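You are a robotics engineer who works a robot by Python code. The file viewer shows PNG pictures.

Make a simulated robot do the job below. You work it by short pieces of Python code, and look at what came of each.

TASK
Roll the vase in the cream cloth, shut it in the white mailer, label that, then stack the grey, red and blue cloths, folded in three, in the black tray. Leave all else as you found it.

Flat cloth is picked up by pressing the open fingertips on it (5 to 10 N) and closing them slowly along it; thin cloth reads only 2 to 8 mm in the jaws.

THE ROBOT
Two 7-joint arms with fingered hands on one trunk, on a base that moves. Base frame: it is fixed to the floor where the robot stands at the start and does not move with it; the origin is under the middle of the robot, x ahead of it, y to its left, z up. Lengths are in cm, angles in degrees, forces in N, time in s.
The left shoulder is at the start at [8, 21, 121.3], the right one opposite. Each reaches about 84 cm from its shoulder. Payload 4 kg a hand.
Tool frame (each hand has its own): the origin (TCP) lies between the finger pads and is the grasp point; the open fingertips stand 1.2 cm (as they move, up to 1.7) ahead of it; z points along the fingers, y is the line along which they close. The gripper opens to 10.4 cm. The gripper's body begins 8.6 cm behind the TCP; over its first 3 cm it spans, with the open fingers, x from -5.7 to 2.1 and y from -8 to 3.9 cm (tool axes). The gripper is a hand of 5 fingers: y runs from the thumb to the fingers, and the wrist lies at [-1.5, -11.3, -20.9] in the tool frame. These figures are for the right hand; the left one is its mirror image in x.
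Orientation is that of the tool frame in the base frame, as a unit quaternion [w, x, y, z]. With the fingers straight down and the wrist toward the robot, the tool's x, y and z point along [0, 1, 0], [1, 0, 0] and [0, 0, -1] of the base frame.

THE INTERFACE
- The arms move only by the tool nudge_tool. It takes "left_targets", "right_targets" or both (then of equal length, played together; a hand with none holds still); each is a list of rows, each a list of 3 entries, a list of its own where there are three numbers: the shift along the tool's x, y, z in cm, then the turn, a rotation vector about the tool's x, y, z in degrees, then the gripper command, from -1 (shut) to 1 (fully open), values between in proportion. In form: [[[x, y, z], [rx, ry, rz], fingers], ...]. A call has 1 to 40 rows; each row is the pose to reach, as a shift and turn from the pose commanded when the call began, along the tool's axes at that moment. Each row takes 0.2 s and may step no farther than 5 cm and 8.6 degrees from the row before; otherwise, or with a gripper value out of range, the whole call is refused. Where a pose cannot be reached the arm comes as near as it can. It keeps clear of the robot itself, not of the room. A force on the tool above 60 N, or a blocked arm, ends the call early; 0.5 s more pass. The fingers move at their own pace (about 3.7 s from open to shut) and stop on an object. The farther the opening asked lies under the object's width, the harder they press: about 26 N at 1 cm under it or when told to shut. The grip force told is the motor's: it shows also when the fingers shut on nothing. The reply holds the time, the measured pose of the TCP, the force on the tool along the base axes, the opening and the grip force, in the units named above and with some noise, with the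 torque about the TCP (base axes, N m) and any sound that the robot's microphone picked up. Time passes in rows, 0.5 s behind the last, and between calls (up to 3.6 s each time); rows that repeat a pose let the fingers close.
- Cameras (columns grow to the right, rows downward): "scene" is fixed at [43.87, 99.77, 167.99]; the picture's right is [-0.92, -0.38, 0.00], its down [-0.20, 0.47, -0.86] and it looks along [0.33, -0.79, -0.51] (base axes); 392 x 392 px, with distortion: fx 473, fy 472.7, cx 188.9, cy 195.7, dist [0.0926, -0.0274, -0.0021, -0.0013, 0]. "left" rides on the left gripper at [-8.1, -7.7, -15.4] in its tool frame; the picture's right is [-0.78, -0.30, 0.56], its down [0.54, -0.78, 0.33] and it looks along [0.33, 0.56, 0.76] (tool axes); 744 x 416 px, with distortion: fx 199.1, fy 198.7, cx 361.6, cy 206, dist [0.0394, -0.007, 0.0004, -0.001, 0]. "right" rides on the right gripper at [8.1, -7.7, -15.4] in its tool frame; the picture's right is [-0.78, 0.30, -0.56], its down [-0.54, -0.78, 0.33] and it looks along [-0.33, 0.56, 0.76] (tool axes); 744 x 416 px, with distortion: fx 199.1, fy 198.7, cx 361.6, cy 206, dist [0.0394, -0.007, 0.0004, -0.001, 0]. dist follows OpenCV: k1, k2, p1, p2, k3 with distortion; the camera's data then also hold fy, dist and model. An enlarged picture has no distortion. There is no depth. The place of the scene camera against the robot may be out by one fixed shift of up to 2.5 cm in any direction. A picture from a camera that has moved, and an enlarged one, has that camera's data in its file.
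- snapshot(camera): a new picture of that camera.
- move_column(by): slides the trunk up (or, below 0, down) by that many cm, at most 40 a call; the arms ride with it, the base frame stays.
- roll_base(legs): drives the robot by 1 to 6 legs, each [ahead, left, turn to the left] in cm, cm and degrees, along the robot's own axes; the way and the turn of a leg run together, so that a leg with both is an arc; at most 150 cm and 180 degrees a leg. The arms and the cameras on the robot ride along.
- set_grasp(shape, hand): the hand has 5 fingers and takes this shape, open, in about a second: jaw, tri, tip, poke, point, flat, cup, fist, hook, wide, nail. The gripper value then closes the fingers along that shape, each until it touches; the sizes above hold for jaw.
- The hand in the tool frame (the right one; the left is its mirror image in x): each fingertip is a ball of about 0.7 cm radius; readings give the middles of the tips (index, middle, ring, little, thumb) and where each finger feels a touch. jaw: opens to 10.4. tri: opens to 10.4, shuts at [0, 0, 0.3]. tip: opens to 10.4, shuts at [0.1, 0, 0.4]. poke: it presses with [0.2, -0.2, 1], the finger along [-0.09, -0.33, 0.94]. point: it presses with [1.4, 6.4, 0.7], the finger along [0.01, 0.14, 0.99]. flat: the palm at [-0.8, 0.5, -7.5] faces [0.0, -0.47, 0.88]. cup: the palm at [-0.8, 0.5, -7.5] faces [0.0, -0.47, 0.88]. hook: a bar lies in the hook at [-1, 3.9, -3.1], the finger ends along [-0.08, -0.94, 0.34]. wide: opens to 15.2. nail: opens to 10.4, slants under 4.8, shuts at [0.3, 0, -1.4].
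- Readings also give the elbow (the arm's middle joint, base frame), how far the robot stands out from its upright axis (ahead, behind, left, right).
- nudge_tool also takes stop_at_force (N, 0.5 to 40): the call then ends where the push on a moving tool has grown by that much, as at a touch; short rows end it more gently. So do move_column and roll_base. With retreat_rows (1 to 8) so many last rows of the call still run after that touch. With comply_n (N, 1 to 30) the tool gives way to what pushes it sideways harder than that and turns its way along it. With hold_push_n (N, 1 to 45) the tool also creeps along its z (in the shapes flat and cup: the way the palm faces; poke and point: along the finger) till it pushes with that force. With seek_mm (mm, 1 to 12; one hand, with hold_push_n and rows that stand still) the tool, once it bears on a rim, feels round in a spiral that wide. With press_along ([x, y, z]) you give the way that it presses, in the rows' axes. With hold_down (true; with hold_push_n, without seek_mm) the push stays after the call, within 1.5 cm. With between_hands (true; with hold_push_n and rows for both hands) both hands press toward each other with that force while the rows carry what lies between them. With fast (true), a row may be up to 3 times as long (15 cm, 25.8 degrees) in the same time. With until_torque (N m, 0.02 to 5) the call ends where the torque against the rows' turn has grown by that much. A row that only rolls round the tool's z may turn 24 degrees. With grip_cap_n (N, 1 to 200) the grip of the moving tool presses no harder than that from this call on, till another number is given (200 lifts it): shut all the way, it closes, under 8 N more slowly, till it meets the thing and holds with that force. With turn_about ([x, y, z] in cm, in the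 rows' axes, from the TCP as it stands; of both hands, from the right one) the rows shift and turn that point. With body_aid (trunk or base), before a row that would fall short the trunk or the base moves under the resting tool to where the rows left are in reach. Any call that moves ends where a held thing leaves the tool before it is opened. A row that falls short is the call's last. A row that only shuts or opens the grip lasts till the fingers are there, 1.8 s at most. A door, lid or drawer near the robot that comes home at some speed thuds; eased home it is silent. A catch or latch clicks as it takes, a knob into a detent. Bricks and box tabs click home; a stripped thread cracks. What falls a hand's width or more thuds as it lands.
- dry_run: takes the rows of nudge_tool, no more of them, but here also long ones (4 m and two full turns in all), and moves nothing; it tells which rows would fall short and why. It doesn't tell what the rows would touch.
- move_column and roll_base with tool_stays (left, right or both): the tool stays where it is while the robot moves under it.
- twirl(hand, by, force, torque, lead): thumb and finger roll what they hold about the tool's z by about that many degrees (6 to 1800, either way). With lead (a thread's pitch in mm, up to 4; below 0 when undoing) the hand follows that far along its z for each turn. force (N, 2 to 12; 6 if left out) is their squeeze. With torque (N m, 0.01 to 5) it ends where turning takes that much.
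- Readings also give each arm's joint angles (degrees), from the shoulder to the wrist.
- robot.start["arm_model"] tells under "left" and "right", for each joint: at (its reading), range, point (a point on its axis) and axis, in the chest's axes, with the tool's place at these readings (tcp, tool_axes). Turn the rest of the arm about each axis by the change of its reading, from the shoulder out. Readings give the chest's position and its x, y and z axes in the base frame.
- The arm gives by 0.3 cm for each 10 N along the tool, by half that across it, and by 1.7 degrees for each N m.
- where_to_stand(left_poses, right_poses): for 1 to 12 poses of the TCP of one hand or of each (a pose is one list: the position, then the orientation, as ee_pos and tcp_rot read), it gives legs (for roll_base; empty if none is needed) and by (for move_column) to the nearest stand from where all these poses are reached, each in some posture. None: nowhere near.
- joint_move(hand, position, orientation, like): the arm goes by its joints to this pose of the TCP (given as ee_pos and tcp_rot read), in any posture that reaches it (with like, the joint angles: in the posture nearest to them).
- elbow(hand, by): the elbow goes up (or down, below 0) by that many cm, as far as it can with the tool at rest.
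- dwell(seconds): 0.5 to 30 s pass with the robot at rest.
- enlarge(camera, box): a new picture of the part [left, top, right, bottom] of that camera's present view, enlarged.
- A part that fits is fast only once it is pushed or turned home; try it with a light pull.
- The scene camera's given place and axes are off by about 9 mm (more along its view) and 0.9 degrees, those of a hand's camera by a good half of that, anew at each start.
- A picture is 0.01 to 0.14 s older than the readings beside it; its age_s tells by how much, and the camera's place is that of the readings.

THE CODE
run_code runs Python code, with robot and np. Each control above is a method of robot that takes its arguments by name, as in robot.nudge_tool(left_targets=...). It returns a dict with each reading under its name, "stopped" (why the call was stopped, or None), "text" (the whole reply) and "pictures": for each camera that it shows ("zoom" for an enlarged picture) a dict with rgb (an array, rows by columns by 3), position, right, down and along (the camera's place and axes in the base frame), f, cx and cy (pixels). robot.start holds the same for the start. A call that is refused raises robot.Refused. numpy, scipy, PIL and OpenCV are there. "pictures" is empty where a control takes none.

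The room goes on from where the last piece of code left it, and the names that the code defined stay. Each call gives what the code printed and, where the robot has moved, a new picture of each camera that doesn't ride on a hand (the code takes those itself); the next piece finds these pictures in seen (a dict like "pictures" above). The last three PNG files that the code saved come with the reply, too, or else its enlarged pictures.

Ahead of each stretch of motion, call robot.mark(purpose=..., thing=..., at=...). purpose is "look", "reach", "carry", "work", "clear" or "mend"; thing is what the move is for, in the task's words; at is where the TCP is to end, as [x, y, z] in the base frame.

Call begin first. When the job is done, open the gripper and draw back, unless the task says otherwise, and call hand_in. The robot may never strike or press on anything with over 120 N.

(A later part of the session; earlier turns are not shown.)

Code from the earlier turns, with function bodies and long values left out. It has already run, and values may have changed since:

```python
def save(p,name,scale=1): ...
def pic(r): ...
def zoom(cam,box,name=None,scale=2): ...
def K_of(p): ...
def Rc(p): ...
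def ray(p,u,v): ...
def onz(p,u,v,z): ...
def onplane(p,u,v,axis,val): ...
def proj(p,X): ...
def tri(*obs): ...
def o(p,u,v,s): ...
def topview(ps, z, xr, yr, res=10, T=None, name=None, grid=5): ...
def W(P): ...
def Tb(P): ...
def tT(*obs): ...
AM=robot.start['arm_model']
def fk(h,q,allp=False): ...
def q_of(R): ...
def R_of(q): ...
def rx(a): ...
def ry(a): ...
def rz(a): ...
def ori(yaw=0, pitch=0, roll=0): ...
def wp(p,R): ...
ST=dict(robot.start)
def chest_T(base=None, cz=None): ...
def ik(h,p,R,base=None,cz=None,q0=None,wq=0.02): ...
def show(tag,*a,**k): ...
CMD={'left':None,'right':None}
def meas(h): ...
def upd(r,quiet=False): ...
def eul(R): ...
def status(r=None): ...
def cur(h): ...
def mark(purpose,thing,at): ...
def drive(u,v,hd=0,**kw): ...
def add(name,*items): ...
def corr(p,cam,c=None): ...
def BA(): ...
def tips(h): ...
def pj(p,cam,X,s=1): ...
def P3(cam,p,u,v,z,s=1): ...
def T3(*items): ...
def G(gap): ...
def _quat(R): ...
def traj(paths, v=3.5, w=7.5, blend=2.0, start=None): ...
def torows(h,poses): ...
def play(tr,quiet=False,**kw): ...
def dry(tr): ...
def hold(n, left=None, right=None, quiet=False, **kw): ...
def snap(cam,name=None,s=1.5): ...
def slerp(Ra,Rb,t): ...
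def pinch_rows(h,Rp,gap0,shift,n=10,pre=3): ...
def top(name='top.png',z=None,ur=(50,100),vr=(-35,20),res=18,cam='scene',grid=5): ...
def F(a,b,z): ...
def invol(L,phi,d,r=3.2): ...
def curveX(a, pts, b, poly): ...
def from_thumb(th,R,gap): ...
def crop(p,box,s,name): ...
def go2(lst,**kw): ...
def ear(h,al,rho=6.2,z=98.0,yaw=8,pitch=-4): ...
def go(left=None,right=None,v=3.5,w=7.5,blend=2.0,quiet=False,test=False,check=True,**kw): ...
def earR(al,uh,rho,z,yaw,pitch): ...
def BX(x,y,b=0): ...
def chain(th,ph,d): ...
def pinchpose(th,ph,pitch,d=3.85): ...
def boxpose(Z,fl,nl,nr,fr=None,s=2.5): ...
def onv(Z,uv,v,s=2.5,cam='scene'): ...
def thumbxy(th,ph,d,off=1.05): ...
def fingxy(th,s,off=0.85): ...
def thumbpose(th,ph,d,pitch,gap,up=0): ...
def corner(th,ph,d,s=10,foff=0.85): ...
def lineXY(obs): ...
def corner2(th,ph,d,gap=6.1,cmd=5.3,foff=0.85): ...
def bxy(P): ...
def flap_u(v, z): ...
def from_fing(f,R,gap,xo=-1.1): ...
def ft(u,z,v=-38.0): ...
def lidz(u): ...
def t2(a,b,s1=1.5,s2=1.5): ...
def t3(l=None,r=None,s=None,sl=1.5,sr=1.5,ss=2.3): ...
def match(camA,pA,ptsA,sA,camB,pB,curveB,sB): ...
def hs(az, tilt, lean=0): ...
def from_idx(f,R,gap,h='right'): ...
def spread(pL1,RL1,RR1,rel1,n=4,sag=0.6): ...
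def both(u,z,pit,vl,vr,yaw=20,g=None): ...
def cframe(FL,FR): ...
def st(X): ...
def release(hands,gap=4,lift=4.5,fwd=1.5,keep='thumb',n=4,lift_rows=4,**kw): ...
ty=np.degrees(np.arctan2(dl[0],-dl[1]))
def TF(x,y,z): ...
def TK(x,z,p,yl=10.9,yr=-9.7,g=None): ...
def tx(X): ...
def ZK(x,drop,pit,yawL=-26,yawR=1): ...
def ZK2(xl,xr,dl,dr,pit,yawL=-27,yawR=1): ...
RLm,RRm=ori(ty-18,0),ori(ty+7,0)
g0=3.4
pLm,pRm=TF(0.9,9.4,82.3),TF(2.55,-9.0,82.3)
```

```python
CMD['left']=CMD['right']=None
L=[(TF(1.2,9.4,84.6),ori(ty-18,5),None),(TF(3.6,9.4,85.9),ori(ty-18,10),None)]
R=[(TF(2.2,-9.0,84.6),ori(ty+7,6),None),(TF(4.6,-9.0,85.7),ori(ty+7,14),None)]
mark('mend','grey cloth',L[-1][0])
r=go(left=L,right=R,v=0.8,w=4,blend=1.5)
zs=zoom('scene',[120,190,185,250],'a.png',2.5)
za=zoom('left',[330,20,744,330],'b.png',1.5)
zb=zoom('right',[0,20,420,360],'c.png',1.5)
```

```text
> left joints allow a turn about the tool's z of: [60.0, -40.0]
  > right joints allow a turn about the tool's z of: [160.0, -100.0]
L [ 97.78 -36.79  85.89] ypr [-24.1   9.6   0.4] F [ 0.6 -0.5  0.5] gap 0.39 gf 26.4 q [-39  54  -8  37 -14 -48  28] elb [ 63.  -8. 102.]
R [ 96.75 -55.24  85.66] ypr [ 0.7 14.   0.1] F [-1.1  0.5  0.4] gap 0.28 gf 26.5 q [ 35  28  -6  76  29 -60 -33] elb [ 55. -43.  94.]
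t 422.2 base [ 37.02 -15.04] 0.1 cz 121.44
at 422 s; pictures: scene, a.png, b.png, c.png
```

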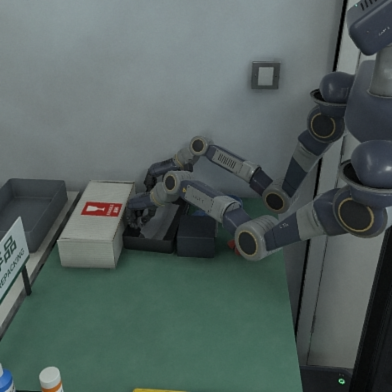

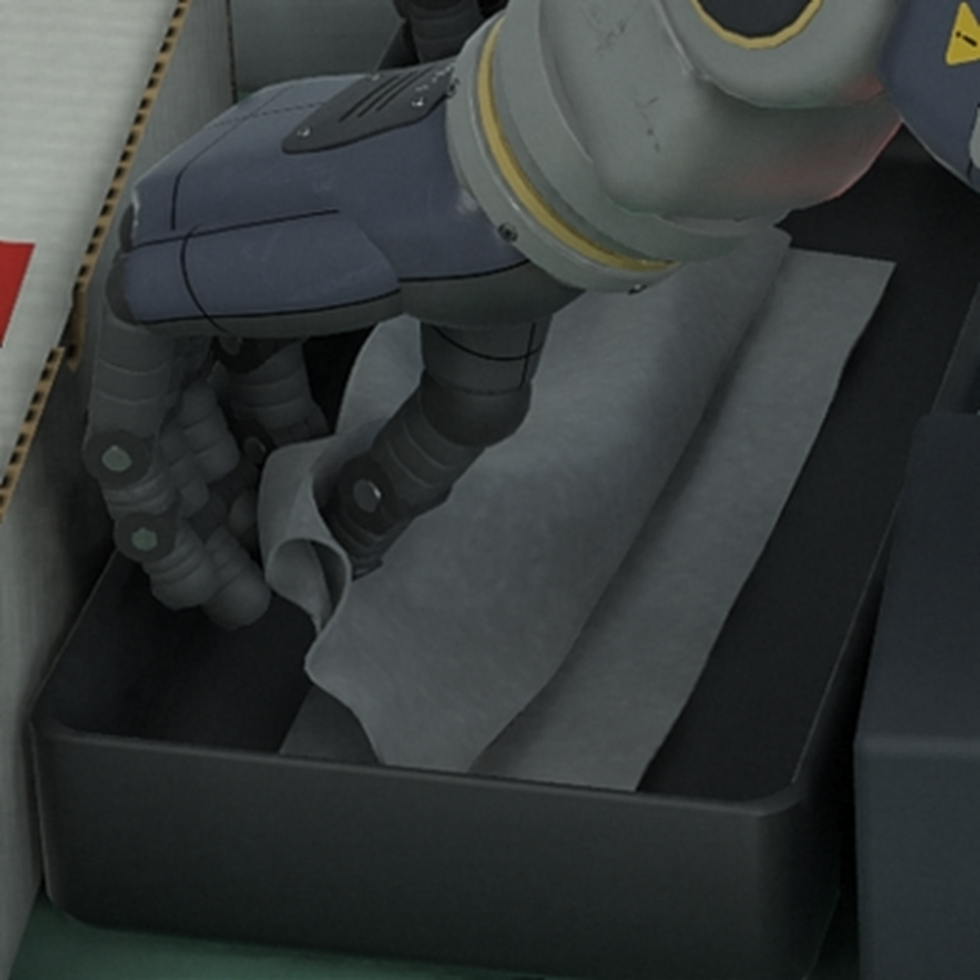

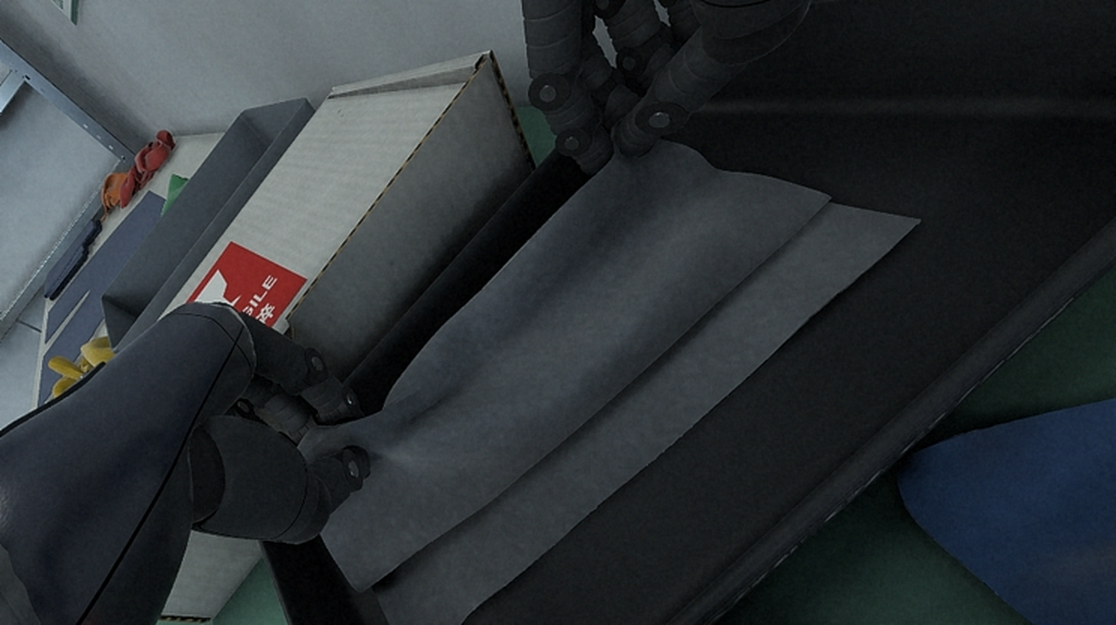

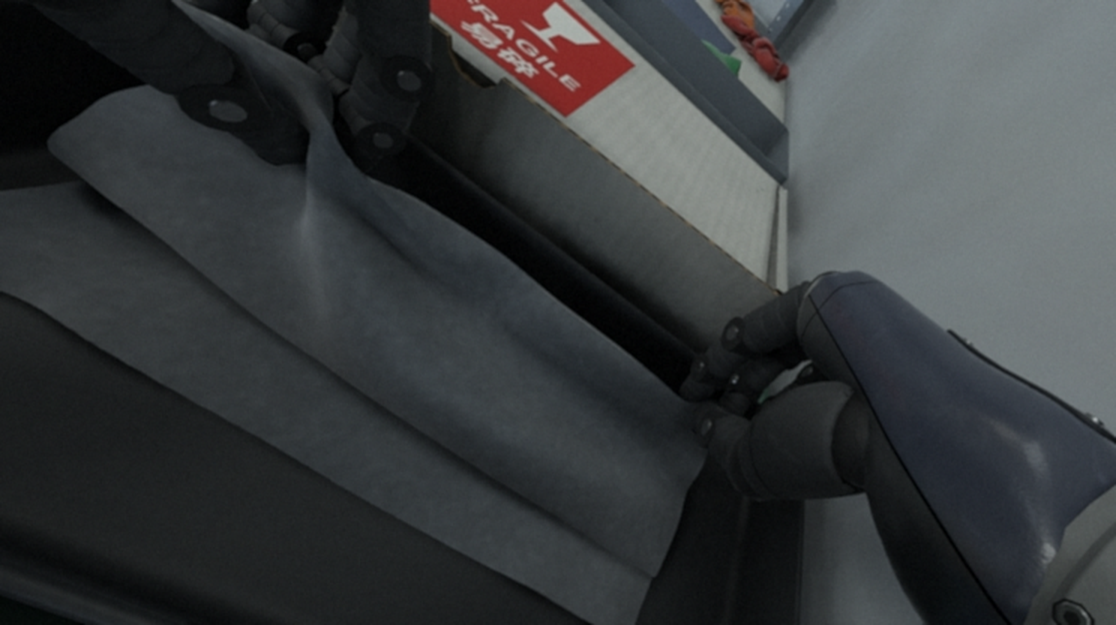

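```python
for nm,it in dict(noseR=[('left',za,830,198,1.5),('right',zb,651,578,1.5),('scene',zs,790,238,2.5)],hemR=[('left',za,920,219,1.5),('scene',zs,896,262,2.5)],noseL=[('left',za,360,591,1.5),('right',zb,50,145,1.5)],humpR=[('left',za,690,147,1.5),('right',zb,703,465,1.5)],curlL=[('scene',zs,300,540,2.5),('left',za,300,445,1.5)]).items():
    X,e=T3(*it); print(nm,tx(X),e)
out=match('scene',zs,[(480,755),(555,675),(620,560),(690,430),(740,330)],2.5,'right',zb,[(50,145),(130,215),(230,298),(330,372),(450,462),(560,530),(651,578)],1.5)
print([[tx(x).tolist() for x in y] for y in out])
out=match('scene',zs,[(340,410),(355,365),(385,325)],2.5,'right',zb,[(375,180),(420,205),(500,250),(600,325),(690,402)],1.5)
print([[tx(x).tolist() for x in y] for y in out])
print(tx(P3('scene',zs,282,750,81,2.5)),tx(P3('scene',zs,310,690,81,2.5)))
```

```text
noseR [ -1.23 -11.16  81.06] [0.36, 0.2, 0.18]
hemR [ -3.37 -12.48  79.65] [0.07, 0.07]
noseL [ 0.12 13.2  83.03] [0.01, 0.01]
humpR [ 2.48 -9.61 85.06] [0.01, 0.01]
curlL [ 4.26 10.49 86.84] [0.84, 0.84]
(480, 755) [([94.4, -35.1, 81.5], 0.02)]
(555, 675) [([93.7, -40.0, 80.1], 0.01)]
(620, 560) [([92.7, -42.9, 81.1], 0.0)]
(690, 430) [([91.5, -46.0, 82.5], 0.02)]
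(740, 330) [([90.8, -48.9, 83.3], 0.0)]
[[[0.09, 10.76, 81.5]], [[-0.15, 5.86, 80.14]], [[-0.82, 2.81, 81.13]], [[-1.62, -0.4, 82.5]], [[-2.04, -3.29, 83.32]]]
(340, 410) [([98.2, -41.2, 85.8], 0.02)]
(355, 365) [([98.1, -42.7, 86.0], 0.02)]
(385, 325) [([97.5, -43.3, 86.6], 0.01)]
[[[4.47, 5.12, 85.79]], [[4.58, 3.61, 85.96]], [[4.05, 2.99, 86.63]]]
[ 4.36 10.71 81.  ] [ 4.41  8.53 81.  ]
at 422 s; pictures: none, as the robot has not moved
```

```python
L=[(TF(-0.6,9.4,87.9),ori(ty-24,4),None),(TF(-3.9,9.4,85.9),ori(ty-26,0),None),(TF(-2.6,9.4,85.3),ori(ty-24,4),None),(TF(0.5,9.4,85.7),ori(ty-20,14),None)]
R=[(TF(-0.6,-9.3,89.0),ori(ty+4,5),None),(TF(-3.9,-9.4,86.9),ori(ty+3,0),None),(TF(-2.0,-9.4,86.0),ori(ty+4,6),None),(TF(2.0,-9.4,85.7),ori(ty+6,20),None)]
mark('mend','grey cloth',L[-1][0])
r=go(left=L,right=R,v=[1.2,0.9,0.7,0.9],w=4,blend=1.0)
zs=zoom('scene',[120,190,185,250],'a.png',2.5)
za=zoom('left',[330,20,744,330],'b.png',1.5)
zb=zoom('right',[0,20,420,360],'c.png',1.5)
```

```text
> left joints allow a turn about the tool's z of: [80.0, -60.0]
  > right joints allow a turn about the tool's z of: [200.0, -150.0]
L [ 94.64 -36.46  85.69] ypr [-25.9  13.5   0.5] F [ 0.  -0.9 -0.6] gap 0.39 gf 25.8 q [-40  45  -8  51 -16 -49  28] elb [60. -6. 99.]
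R [ 94.09 -55.36  85.7 ] ypr [-0.8 20.1  0.2] F [0.4 0.1 0.3] gap 0.11 gf 26.1 q [ 37  20  -4  84  34 -56 -38] elb [ 52. -41.  93.]
t 426.3 base [ 37.02 -15.04] 0.1 cz 121.44
at 426 s; pictures: scene, a.png, b.png, c.png
```

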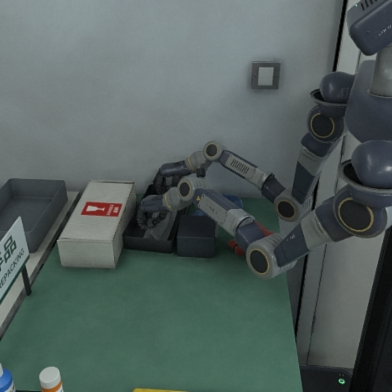

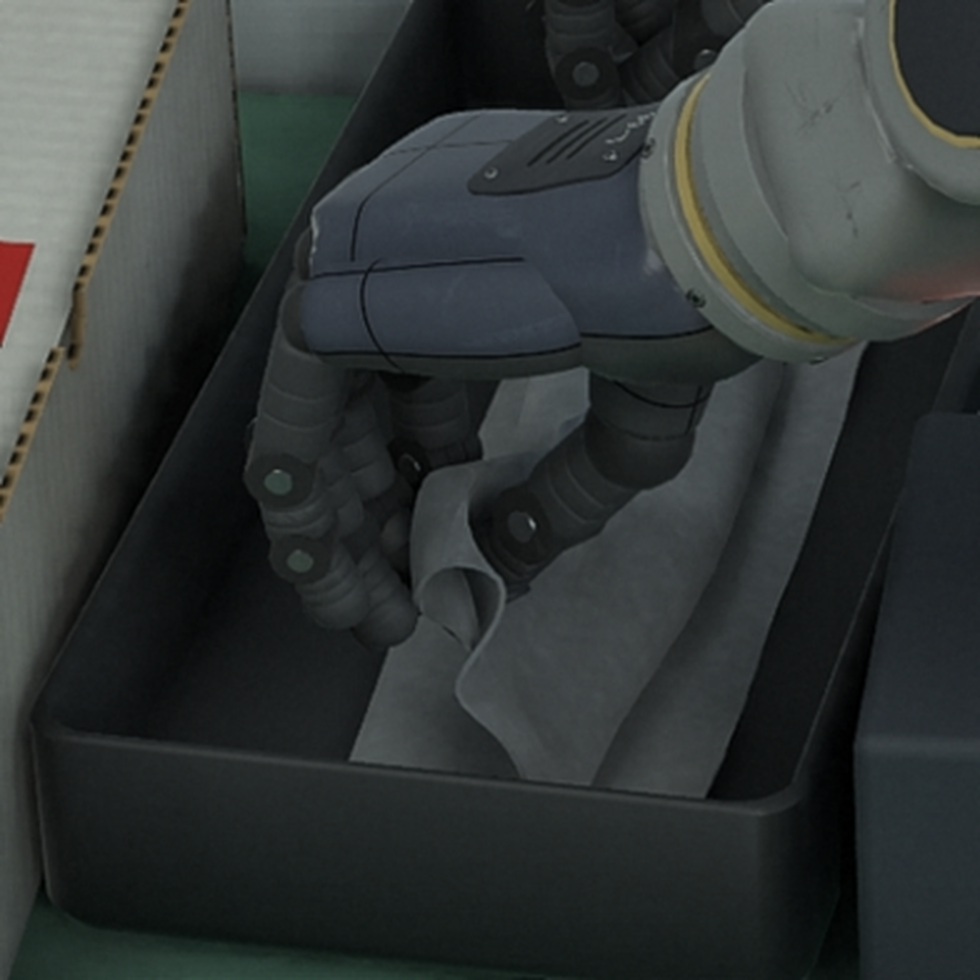

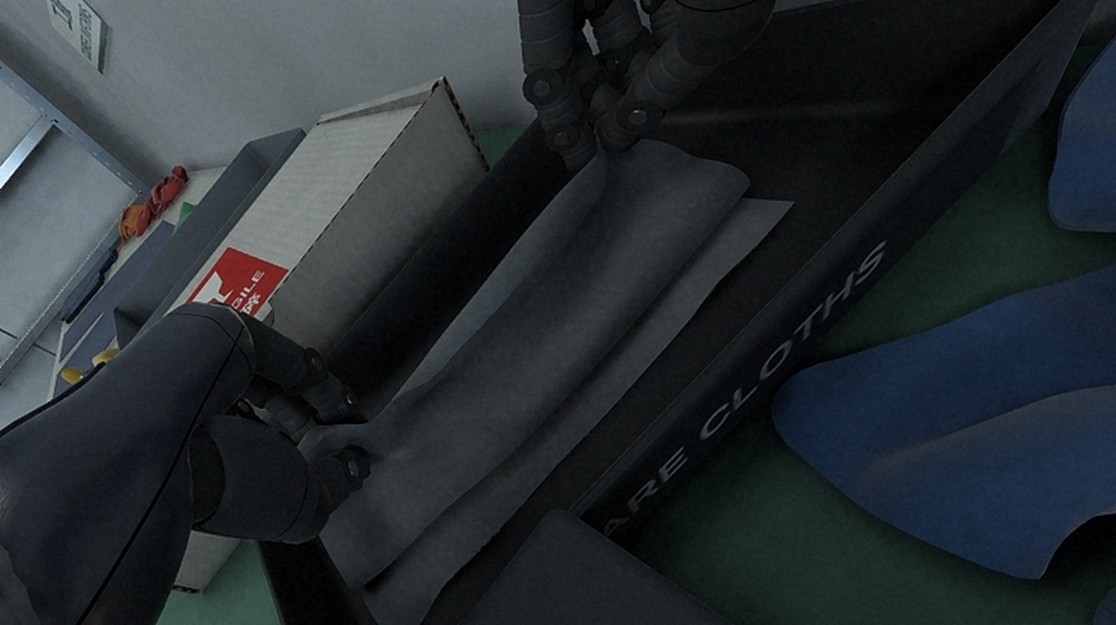

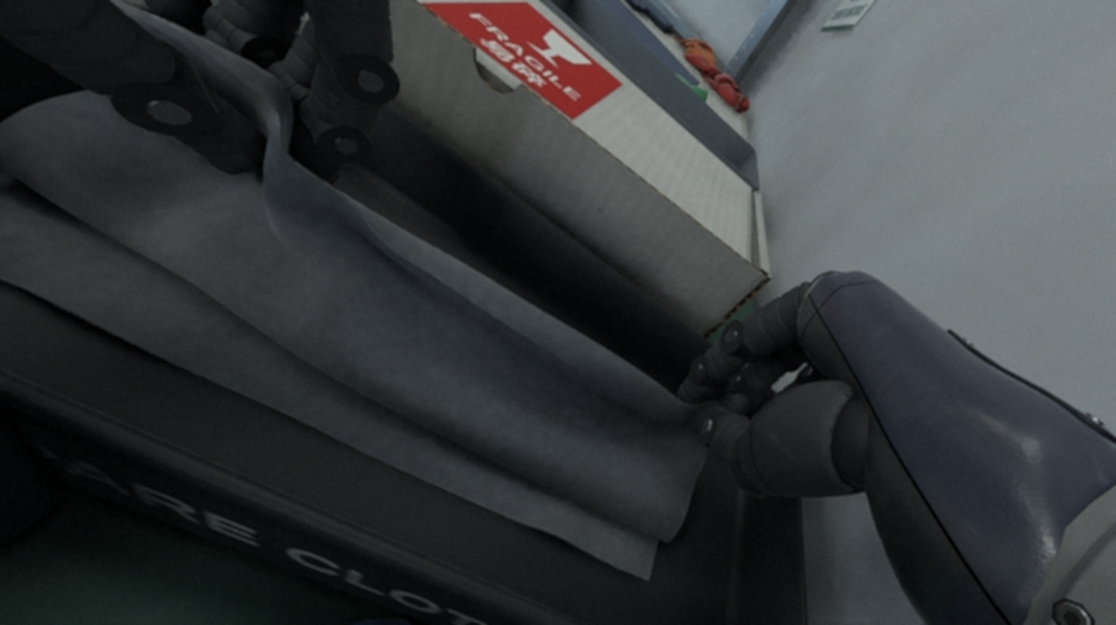

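```python
status()
zs=zoom('scene',[120,190,185,250],'s.png',2.5)
za=snap('left','l.png',1.5); zb=snap('right','r.png',1.5)
```

```text
L [ 94.64 -36.46  85.69] ypr [-25.9  13.5   0.5] F [ 0.  -0.9 -0.6] gap 0.39 gf 25.8 q [-40  45  -8  51 -16 -49  28] elb [60. -6. 99.]
R [ 94.09 -55.36  85.7 ] ypr [-0.8 20.1  0.2] F [0.4 0.1 0.3] gap 0.11 gf 26.1 q [ 37  20  -4  84  34 -56 -38] elb [ 52. -41.  93.]
t 426.3 base [ 37.02 -15.04] 0.1 cz 121.44
at 426 s; pictures: s.png, l.png, r.png
```

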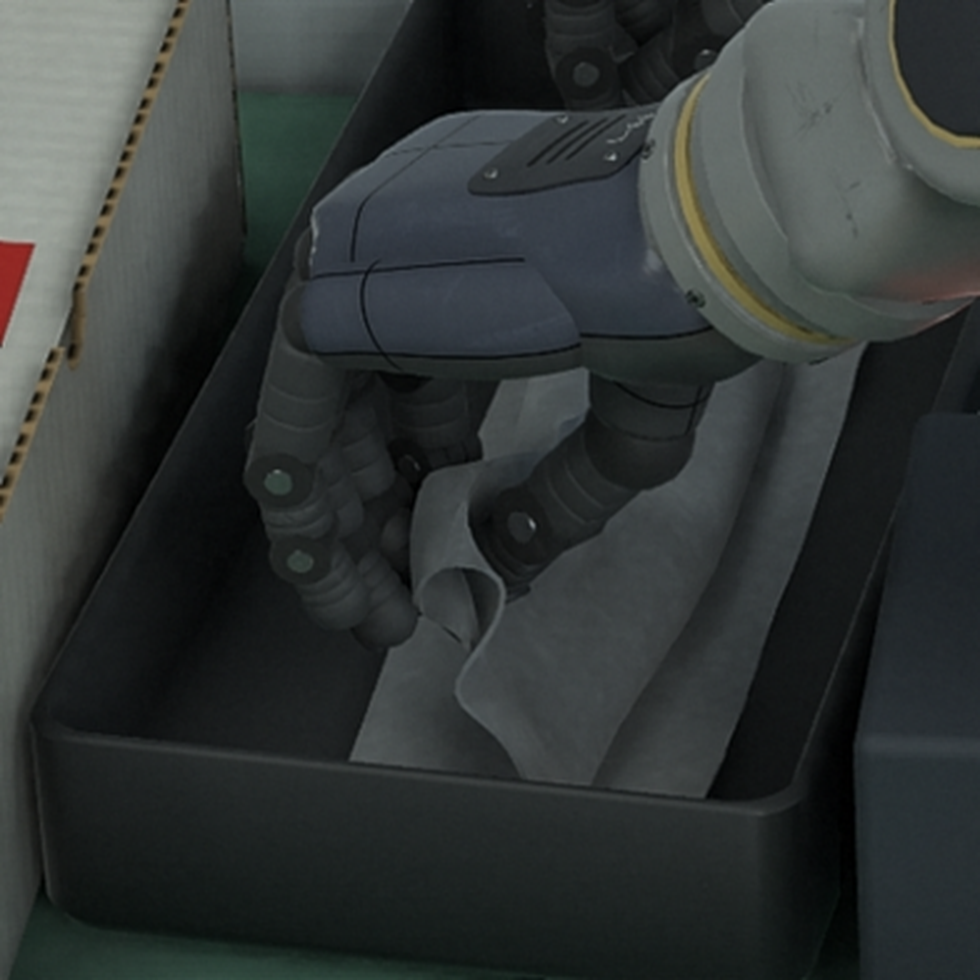

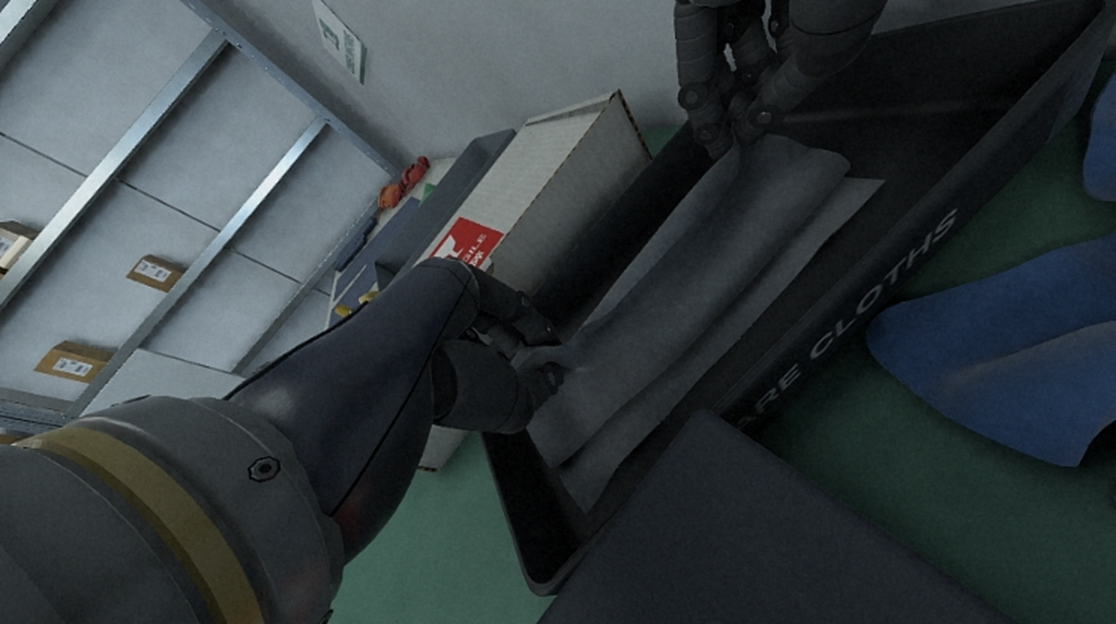

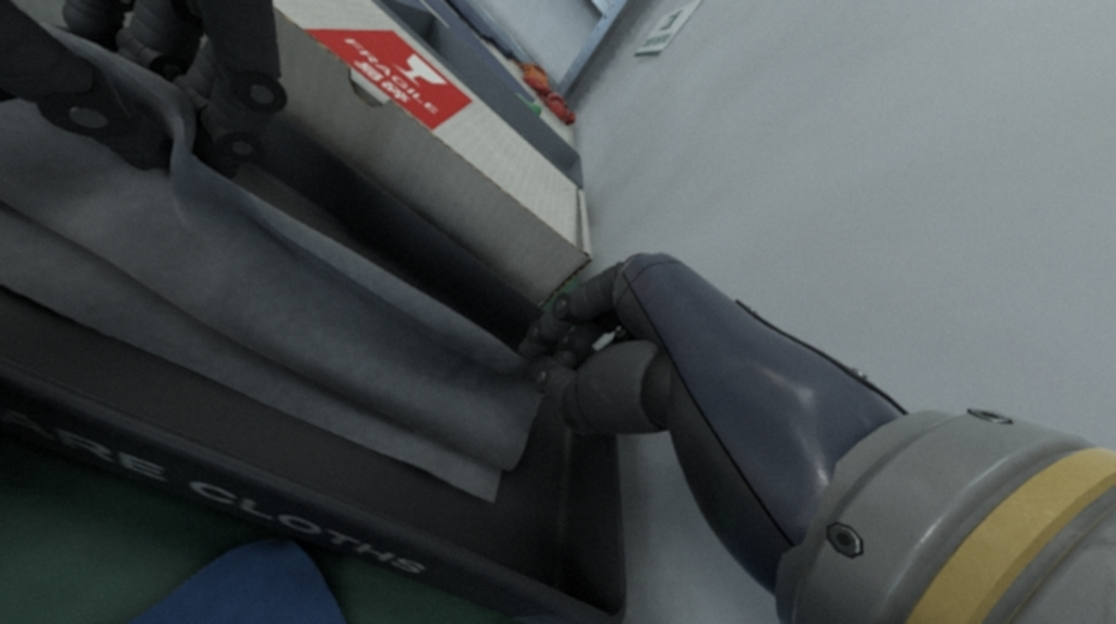

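```python
mark('clear','grey cloth',(95.5,-46,93))
r=release(['left','right'],gap=3.2,lift=7.5,fwd=-1.0,keep='thumb',n=4,lift_rows=4)
zs=zoom('scene',[120,190,185,250],'s.png',2.5)
za=snap('left','l.png',1.5); zb=snap('right','r.png',1.5)
```

```text
> left joints allow a turn about the tool's z of: [80.0, -60.0]
  > right joints allow a turn about the tool's z of: [210.0, -160.0]
L [ 95.19 -36.74  93.64] ypr [-25.9  13.5   0.5] F [ 1.1  1.4 -1.1] gap 3.14 gf 0.0 q [-40  50  -8  57 -13 -60  23] elb [ 62.  -8. 101.]
R [ 94.55 -55.42  93.7 ] ypr [-0.4 20.   0.2] F [0.2 0.9 0.4] gap 3.0 gf 0.0 q [ 37  27  -4  90  31 -68 -30] elb [ 55. -43.  94.]
t 428.7 base [ 37.02 -15.04] 0.1 cz 121.44
at 429 s; pictures: scene, s.png, l.png, r.png
```

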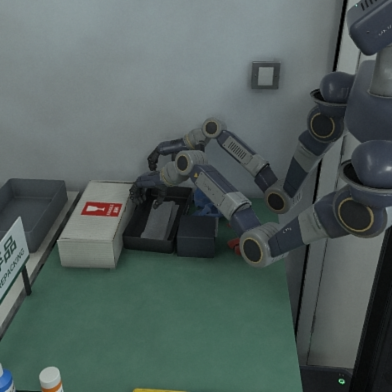

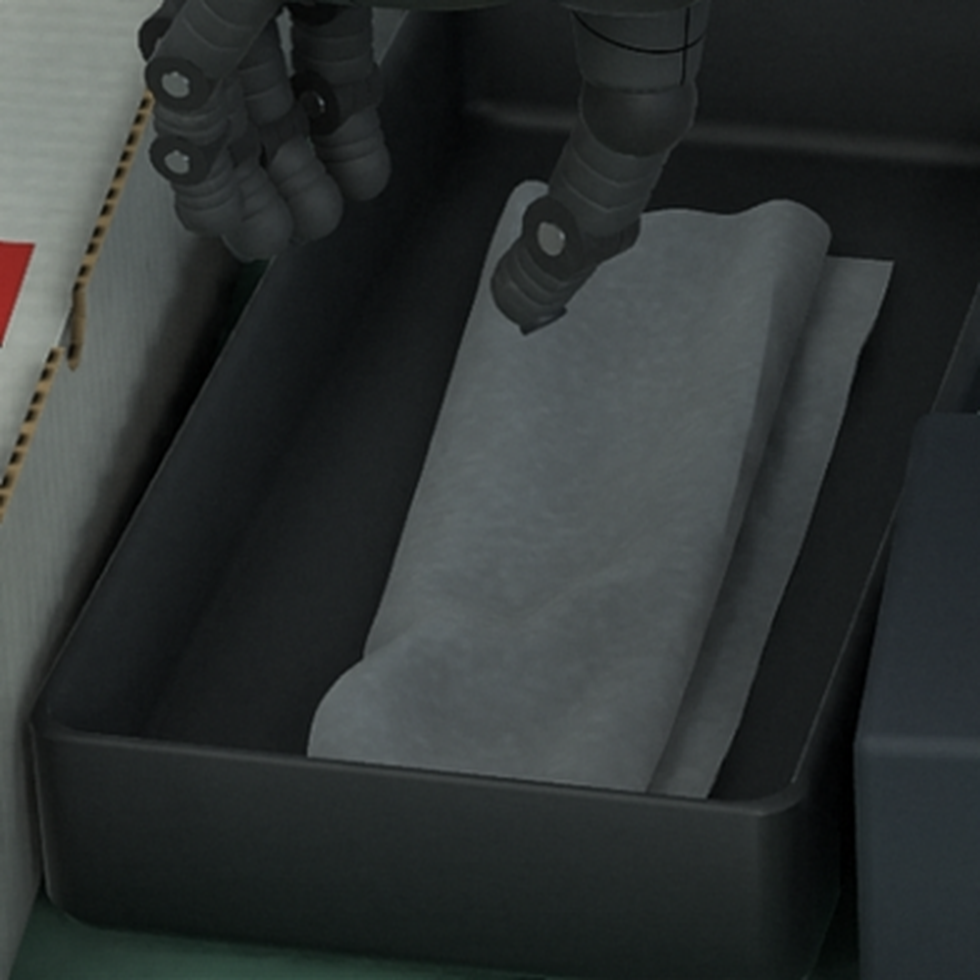

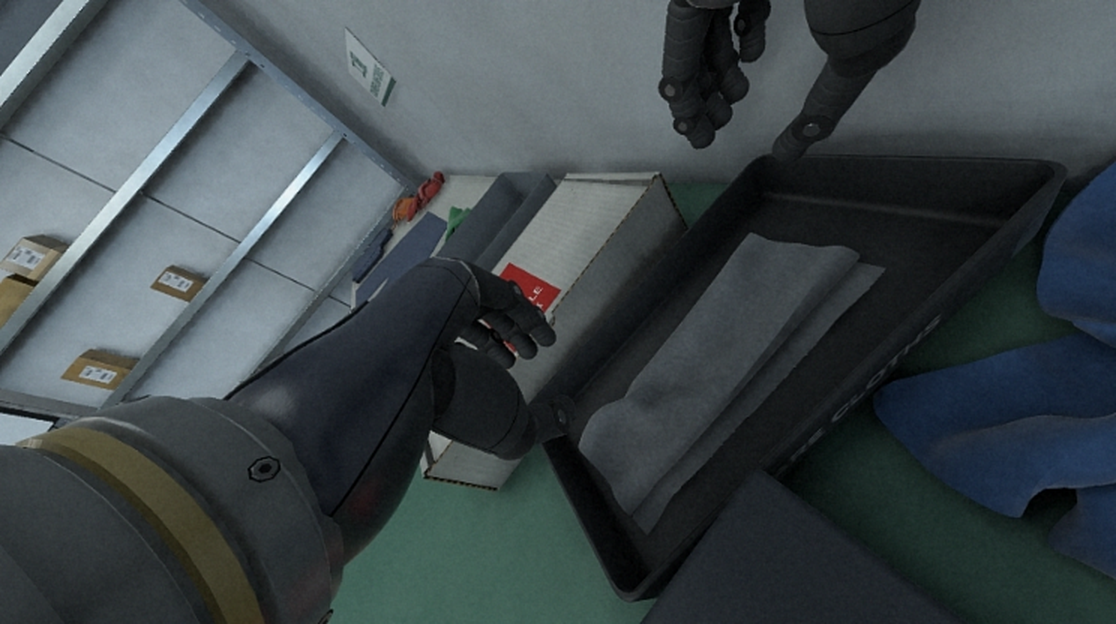

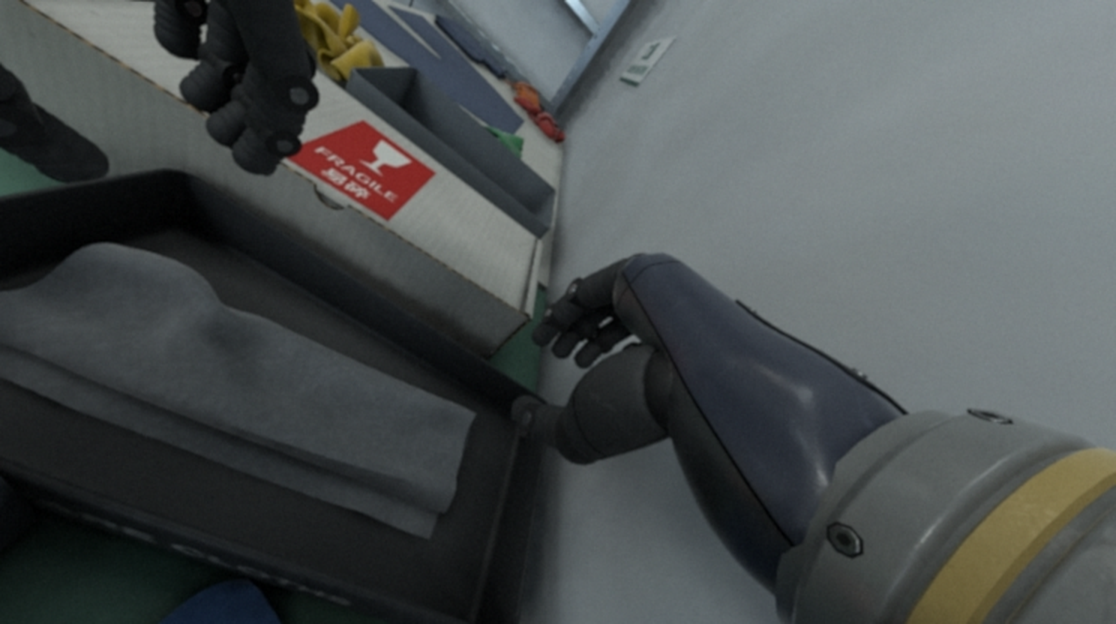

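```python
z1=zoom('left',[360,230,490,360],'l.png',2.0)
z2=zoom('right',[0,130,170,300],'r.png',2.0)
```

```text
at 429 s; pictures: l.png, r.png
```

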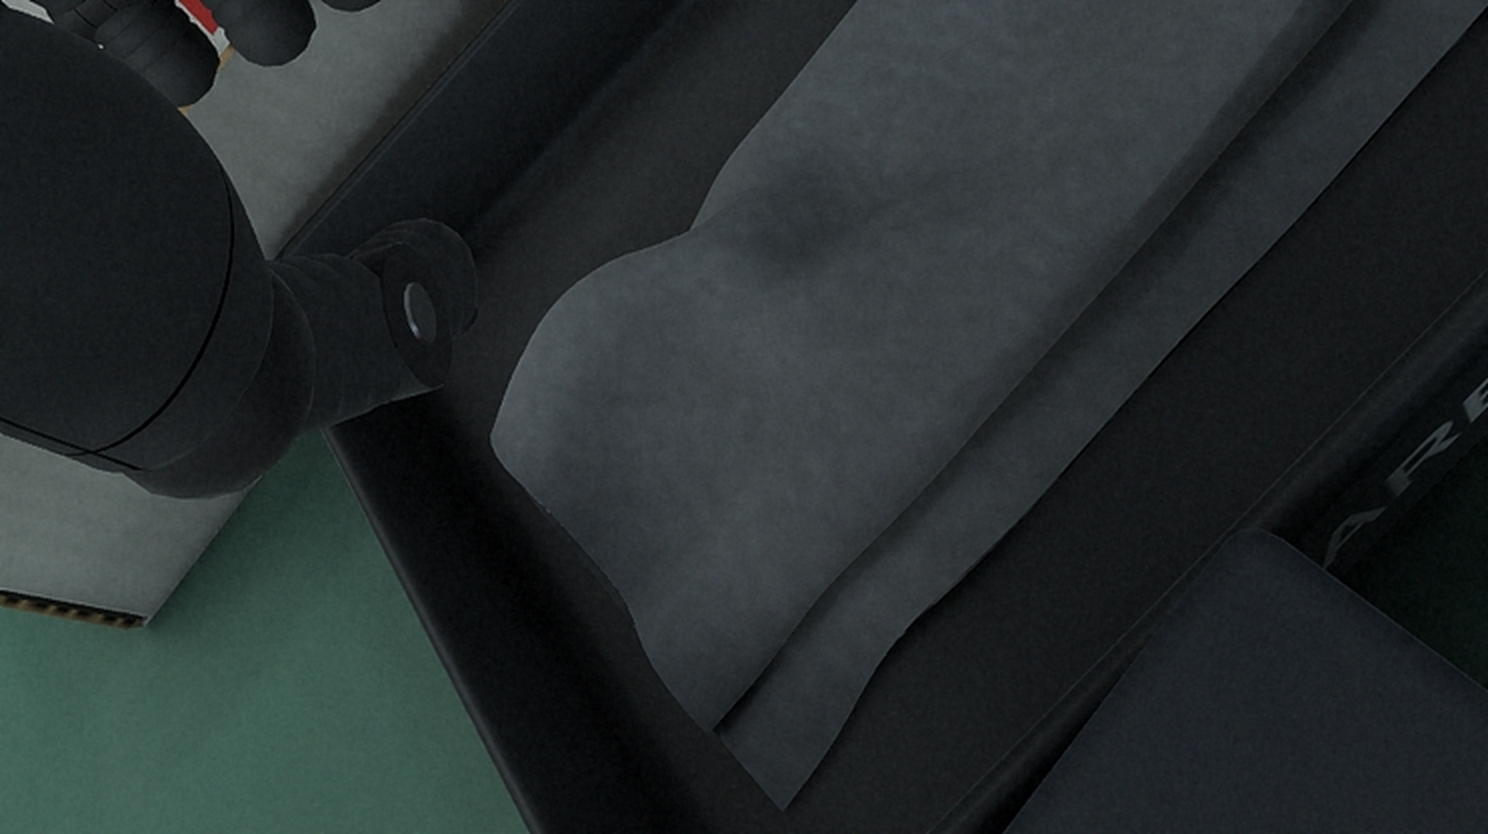

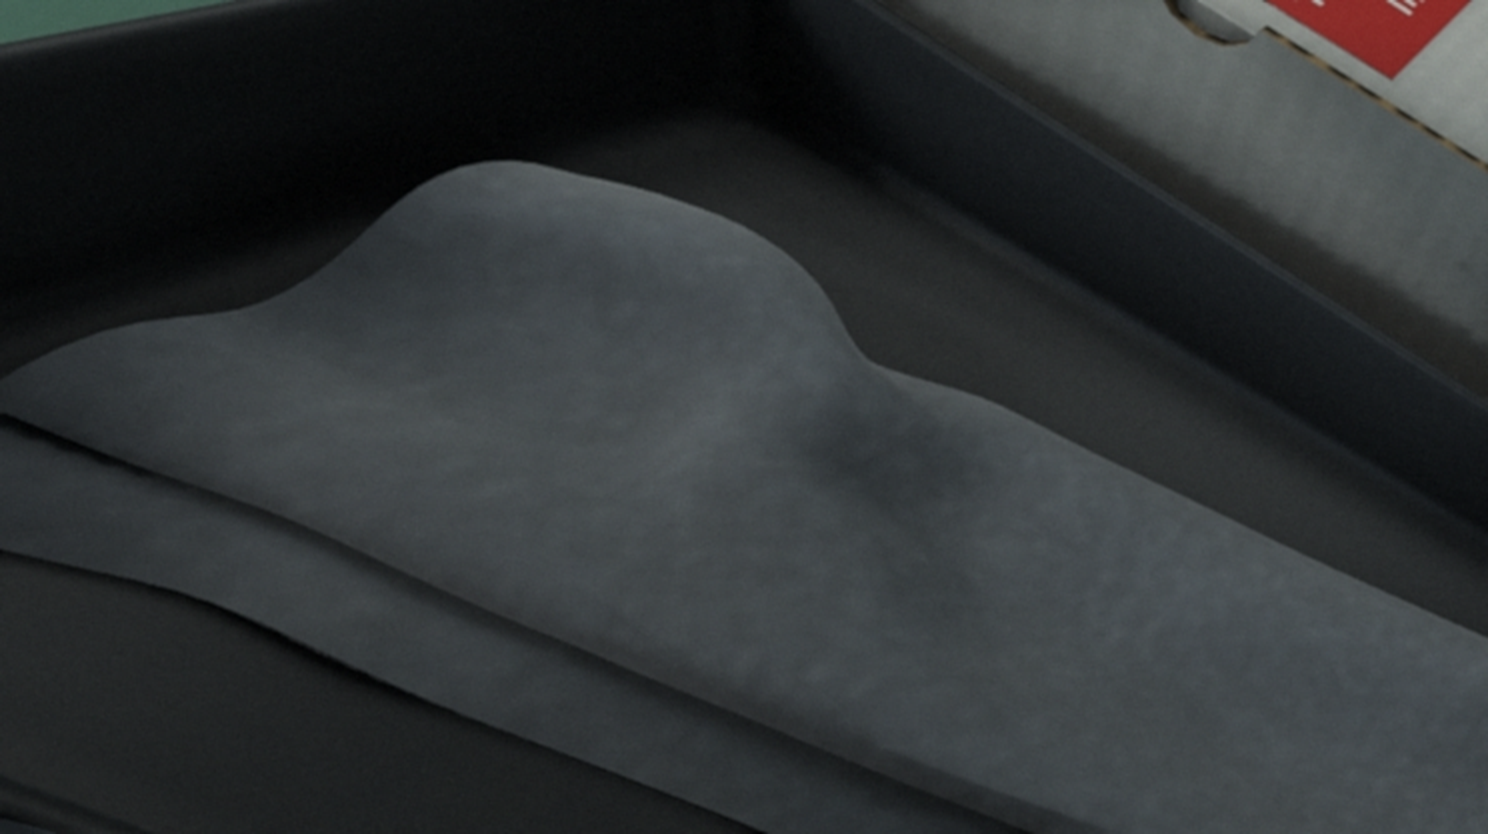

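```python
for a,b in [((492,437),(470,165)),((560,300),(740,225)),((692,232),(865,360)),((715,730),(0,412))]:
    X,e=T3(('left',z1,*a,2.0),('right',z2,*b,2.0)); print(tx(X).round(2),round(float(np.max(e)),2))
for nm,l,r_ in [('hem R top',(752,234),(476,412)),('fold2 R',(858,255),(455,495)),('bottom hem R',(886,267),(431,538))]:
    X,e=t3(l=l,r=r_); print(nm,tx(X).round(2),e)
print(tx(P3('left',za,646,534,80.6,1.5)).round(2))
for p in [(692,232),(760,120),(850,0)]: print(tx(P3('left',z1,*p,81.6,2.0)).round(2))
```

```text
[ 1.03 13.05 84.63] 0.21
[ 2.34 10.49 84.46] 0.0
[ 1.85  7.77 83.56] 0.01
[-3.84 13.5  81.9 ] 0.01
hem R top [ 3.81 -9.52 84.16] [0.13, 0.13]
fold2 R [ -2.   -10.8   82.86] [0.52, 0.52]
bottom hem R [ -4.01 -10.53  82.49] [0.04, 0.04]
[-4.88 13.74 80.6 ]
[ 3.01  8.   81.6 ]
[ 3.67  5.29 81.6 ]
[ 4.1   2.08 81.6 ]
at 429 s; pictures: none, as the robot has not moved
```

```python
for nm,it in [('hump end',[('left',z1,692,232,2.0),('scene',zs,362,660,2.5)]),
              ('hump end r',[('right',z2,865,360,2.0),('scene',zs,362,660,2.5)]),
              ('bottom hem R',[('left',za,886,267,1.5),('scene',zs,893,262,2.5)]),
              ('bottom hem R',[('right',zb,431,538,1.5),('scene',zs,893,262,2.5)]),
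              ('top hem R',[('left',za,752,234,1.5),('scene',zs,522,183,2.5)]),
              ('top hem R',[('right',zb,476,412,1.5),('scene',zs,522,183,2.5)]),
              ('hump',[('left',z1,515,365,2.0),('scene',zs,310,735,2.5)]),
              ('hump',[('left',z1,580,283,2.0),('scene',zs,325,695,2.5)])]:
    X,e=T3(*it); print(nm,tx(X).round(2),np.round(e,2))
z3=zoom('scene',[132,222,172,245],'s.png',2.5)
```

```text
hump end [ 3.27  8.01 81.46] [0.15 0.15]
hump end r [ 3.02  8.6  81.87] [0.21 0.21]
bottom hem R [ -3.32 -12.2   79.85] [0.12 0.12]
bottom hem R [ -3.53 -11.26  80.45] [0.13 0.13]
top hem R [  5.1  -10.86  81.87] [0.09 0.09]
top hem R [  4.92 -10.04  82.43] [0.17 0.17]
hump [ 3.11 12.5  82.8 ] [0.01 0.01]
hump [ 3.51 10.42 82.36] [0.08 0.08]
at 429 s; pictures: s.png
```

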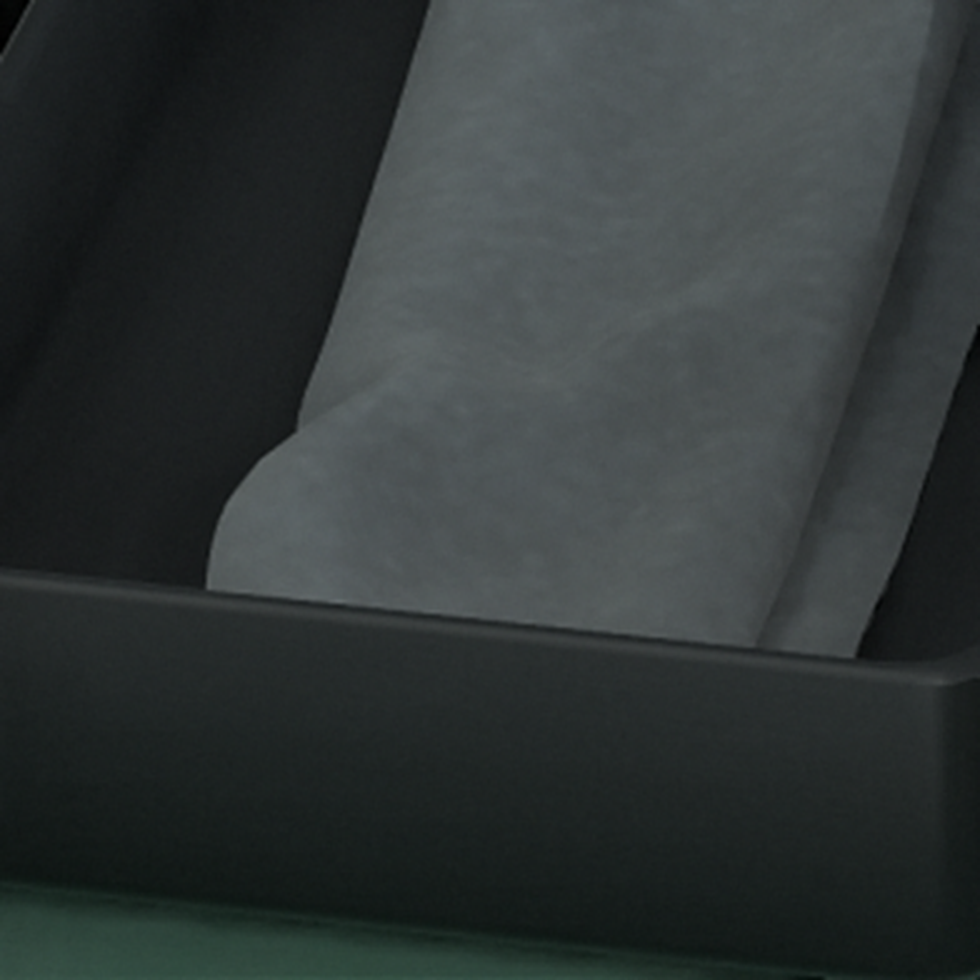

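```python
print(AM['right']['range'], AM['left']['range'])
qR=np.array([37,27,-4,90,31,-68,-30.])
for base in [None,(25,-15,0),(22,-18,0)]:
    for tag,p,R in [('pick',(70,-45,82),ori(-10,15)),('pick y-35',(70,-45,82),ori(-35,15)),('hover',(68,-44,97),ori(-10,25)),('blue',(80,-60,83),ori(-30,15)),('hang',(80,-25,119),ori(20,30))]:
        try: show(f'{base} {tag}','right',p,R,base=base,q0=qR)
        except Exception as e: print(e)
top('t.png',z=81,ur=(50,90),vr=(-68,-25),res=20)
```

```text
[[-107.0, 107.0], [-66.0, 124.0], [-147.0, 147.0], [2.0, 147.0], [-164.0, 164.0], [-115.0, 115.0], [-172.0, 172.0]] [[-107.0, 107.0], [-66.0, 124.0], [-147.0, 147.0], [2.0, 147.0], [-164.0, 164.0], [-115.0, 115.0], [-172.0, 172.0]]
None pick [ 39. -35.   2. 123.  34. -46. -44.] err 0.0 0.0 elb [ 30.6 -24.3  97.9] wr [ 53.6 -43.6  99.3]
None pick y-35 [ 63. -46. -24. 124.  -6. -30. -14.] err 0.0 0.0 elb [ 34.  -16.2 101.7] wr [ 55.7 -36.8  99.3]
None hover [ 55. -37.   5. 144.  52. -65. -53.] err 1.66 1.9 elb [ 33.9 -19.8  98.8] wr [ 49.  -43.6 109.3]
None blue [ 41.  -1.  -0. 104.  11. -52. -13.] err 0.0 0.0 elb [ 43.3 -34.4  91.5] wr [ 65.1 -53.1 100.3]
None hang [  19.   60.  -26.  135.   34. -112.   27.] err 0.0 0.0 elb [ 68.4 -45.1 104.7] wr [ 61.5 -33.3 131.4]
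unsupported operand type(s) for -: 'float' and 'NoneType'
unsupported operand type(s) for -: 'float' and 'NoneType'
unsupported operand type(s) for -: 'float' and 'NoneType'
unsupported operand type(s) for -: 'float' and 'NoneType'
unsupported operand type(s) for -: 'float' and 'NoneType'
unsupported operand type(s) for -: 'float' and 'NoneType'
unsupported operand type(s) for -: 'float' and 'NoneType'
unsupported operand type(s) for -: 'float' and 'NoneType'
unsupported operand type(s) for -: 'float' and 'NoneType'
unsupported operand type(s) for -: 'float' and 'NoneType'
at 429 s; pictures: t.png
```

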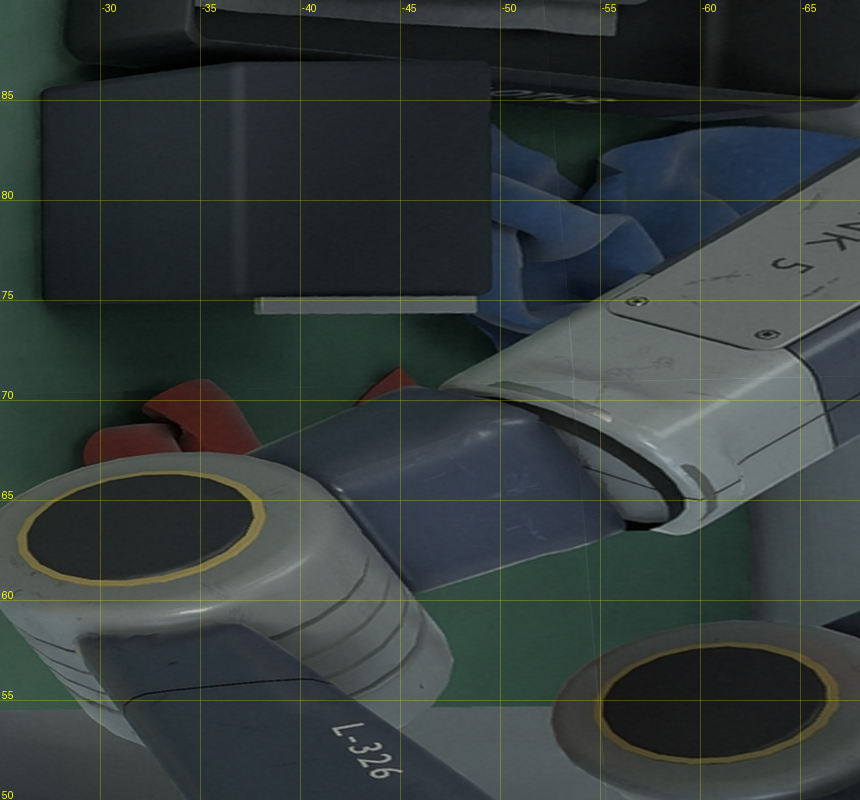

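```python
for base in [(18,-15,0)]:
    for tag,p,R in [('pick',(70,-45,82),ori(-10,10)),('pick y-35',(70,-45,82),ori(-35,10)),('pick near',(60,-40,82),ori(0,5)),('blue',(80,-60,83),ori(-30,15)),('hang',(68,-18,119),ori(20,30))]:
        show(f'{base} {tag}','right',p,R,base=base,cz=121.4,q0=qR)
mark('reach','red cloth',(75.5,-55.4,93.7))
r=drive(18,-15,0)
zs=zoom('scene',[190,190,290,280],'s.png',2.5)
za=snap('left','l.png',1.5); zb=snap('right','r.png',1.5)
```

```text
(18, -15, 0) pick [ 26.   7. -12.  97.   5. -57.  -4.] err 0.0 0.0 elb [ 27.3 -37.1  91.4] wr [ 55.2 -43.9 100.6]
(18, -15, 0) pick y-35 [ 18.   9. -16.  95. -24. -65.  37.] err 0.0 0.0 elb [ 28.4 -37.3  91.5] wr [ 57.  -37.7 100.6]
(18, -15, 0) pick near [ 29.  -9. -13. 114.  10. -65. -18.] err 0.0 0.0 elb [ 19.7 -33.   92.1] wr [ 46.9 -41.5 101.9]
(18, -15, 0) blue [ 25.  30.  -2.  67.  -7. -46.  10.] err 0.0 0.0 elb [ 37.9 -41.6  94.5] wr [ 65.1 -53.1 100.3]
(18, -15, 0) hang [  -5.   54.  -18.  118.   10. -102.   15.] err 0.0 0.0 elb [ 49.1 -34.5 102.5] wr [ 49.5 -26.3 131.4]
L [ 75.83 -36.87  93.57] ypr [-26.2  13.5   0.5] F [0.4 0.4 0.9] gap 3.14 gf 0.2 q [-40  50  -8  57 -13 -60  23] elb [ 43.  -8. 101.]
R [ 75.18 -55.48  93.71] ypr [-0.5 20.   0.2] F [0.9 0.9 0.7] gap 3.0 gf 0.1 q [ 36  27  -4  90  31 -68 -30] elb [ 35. -43.  94.]
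t 430.8 base [ 17.88 -14.83] -0.4 cz 121.44
at 431 s; pictures: scene, s.png, l.png, r.png
```

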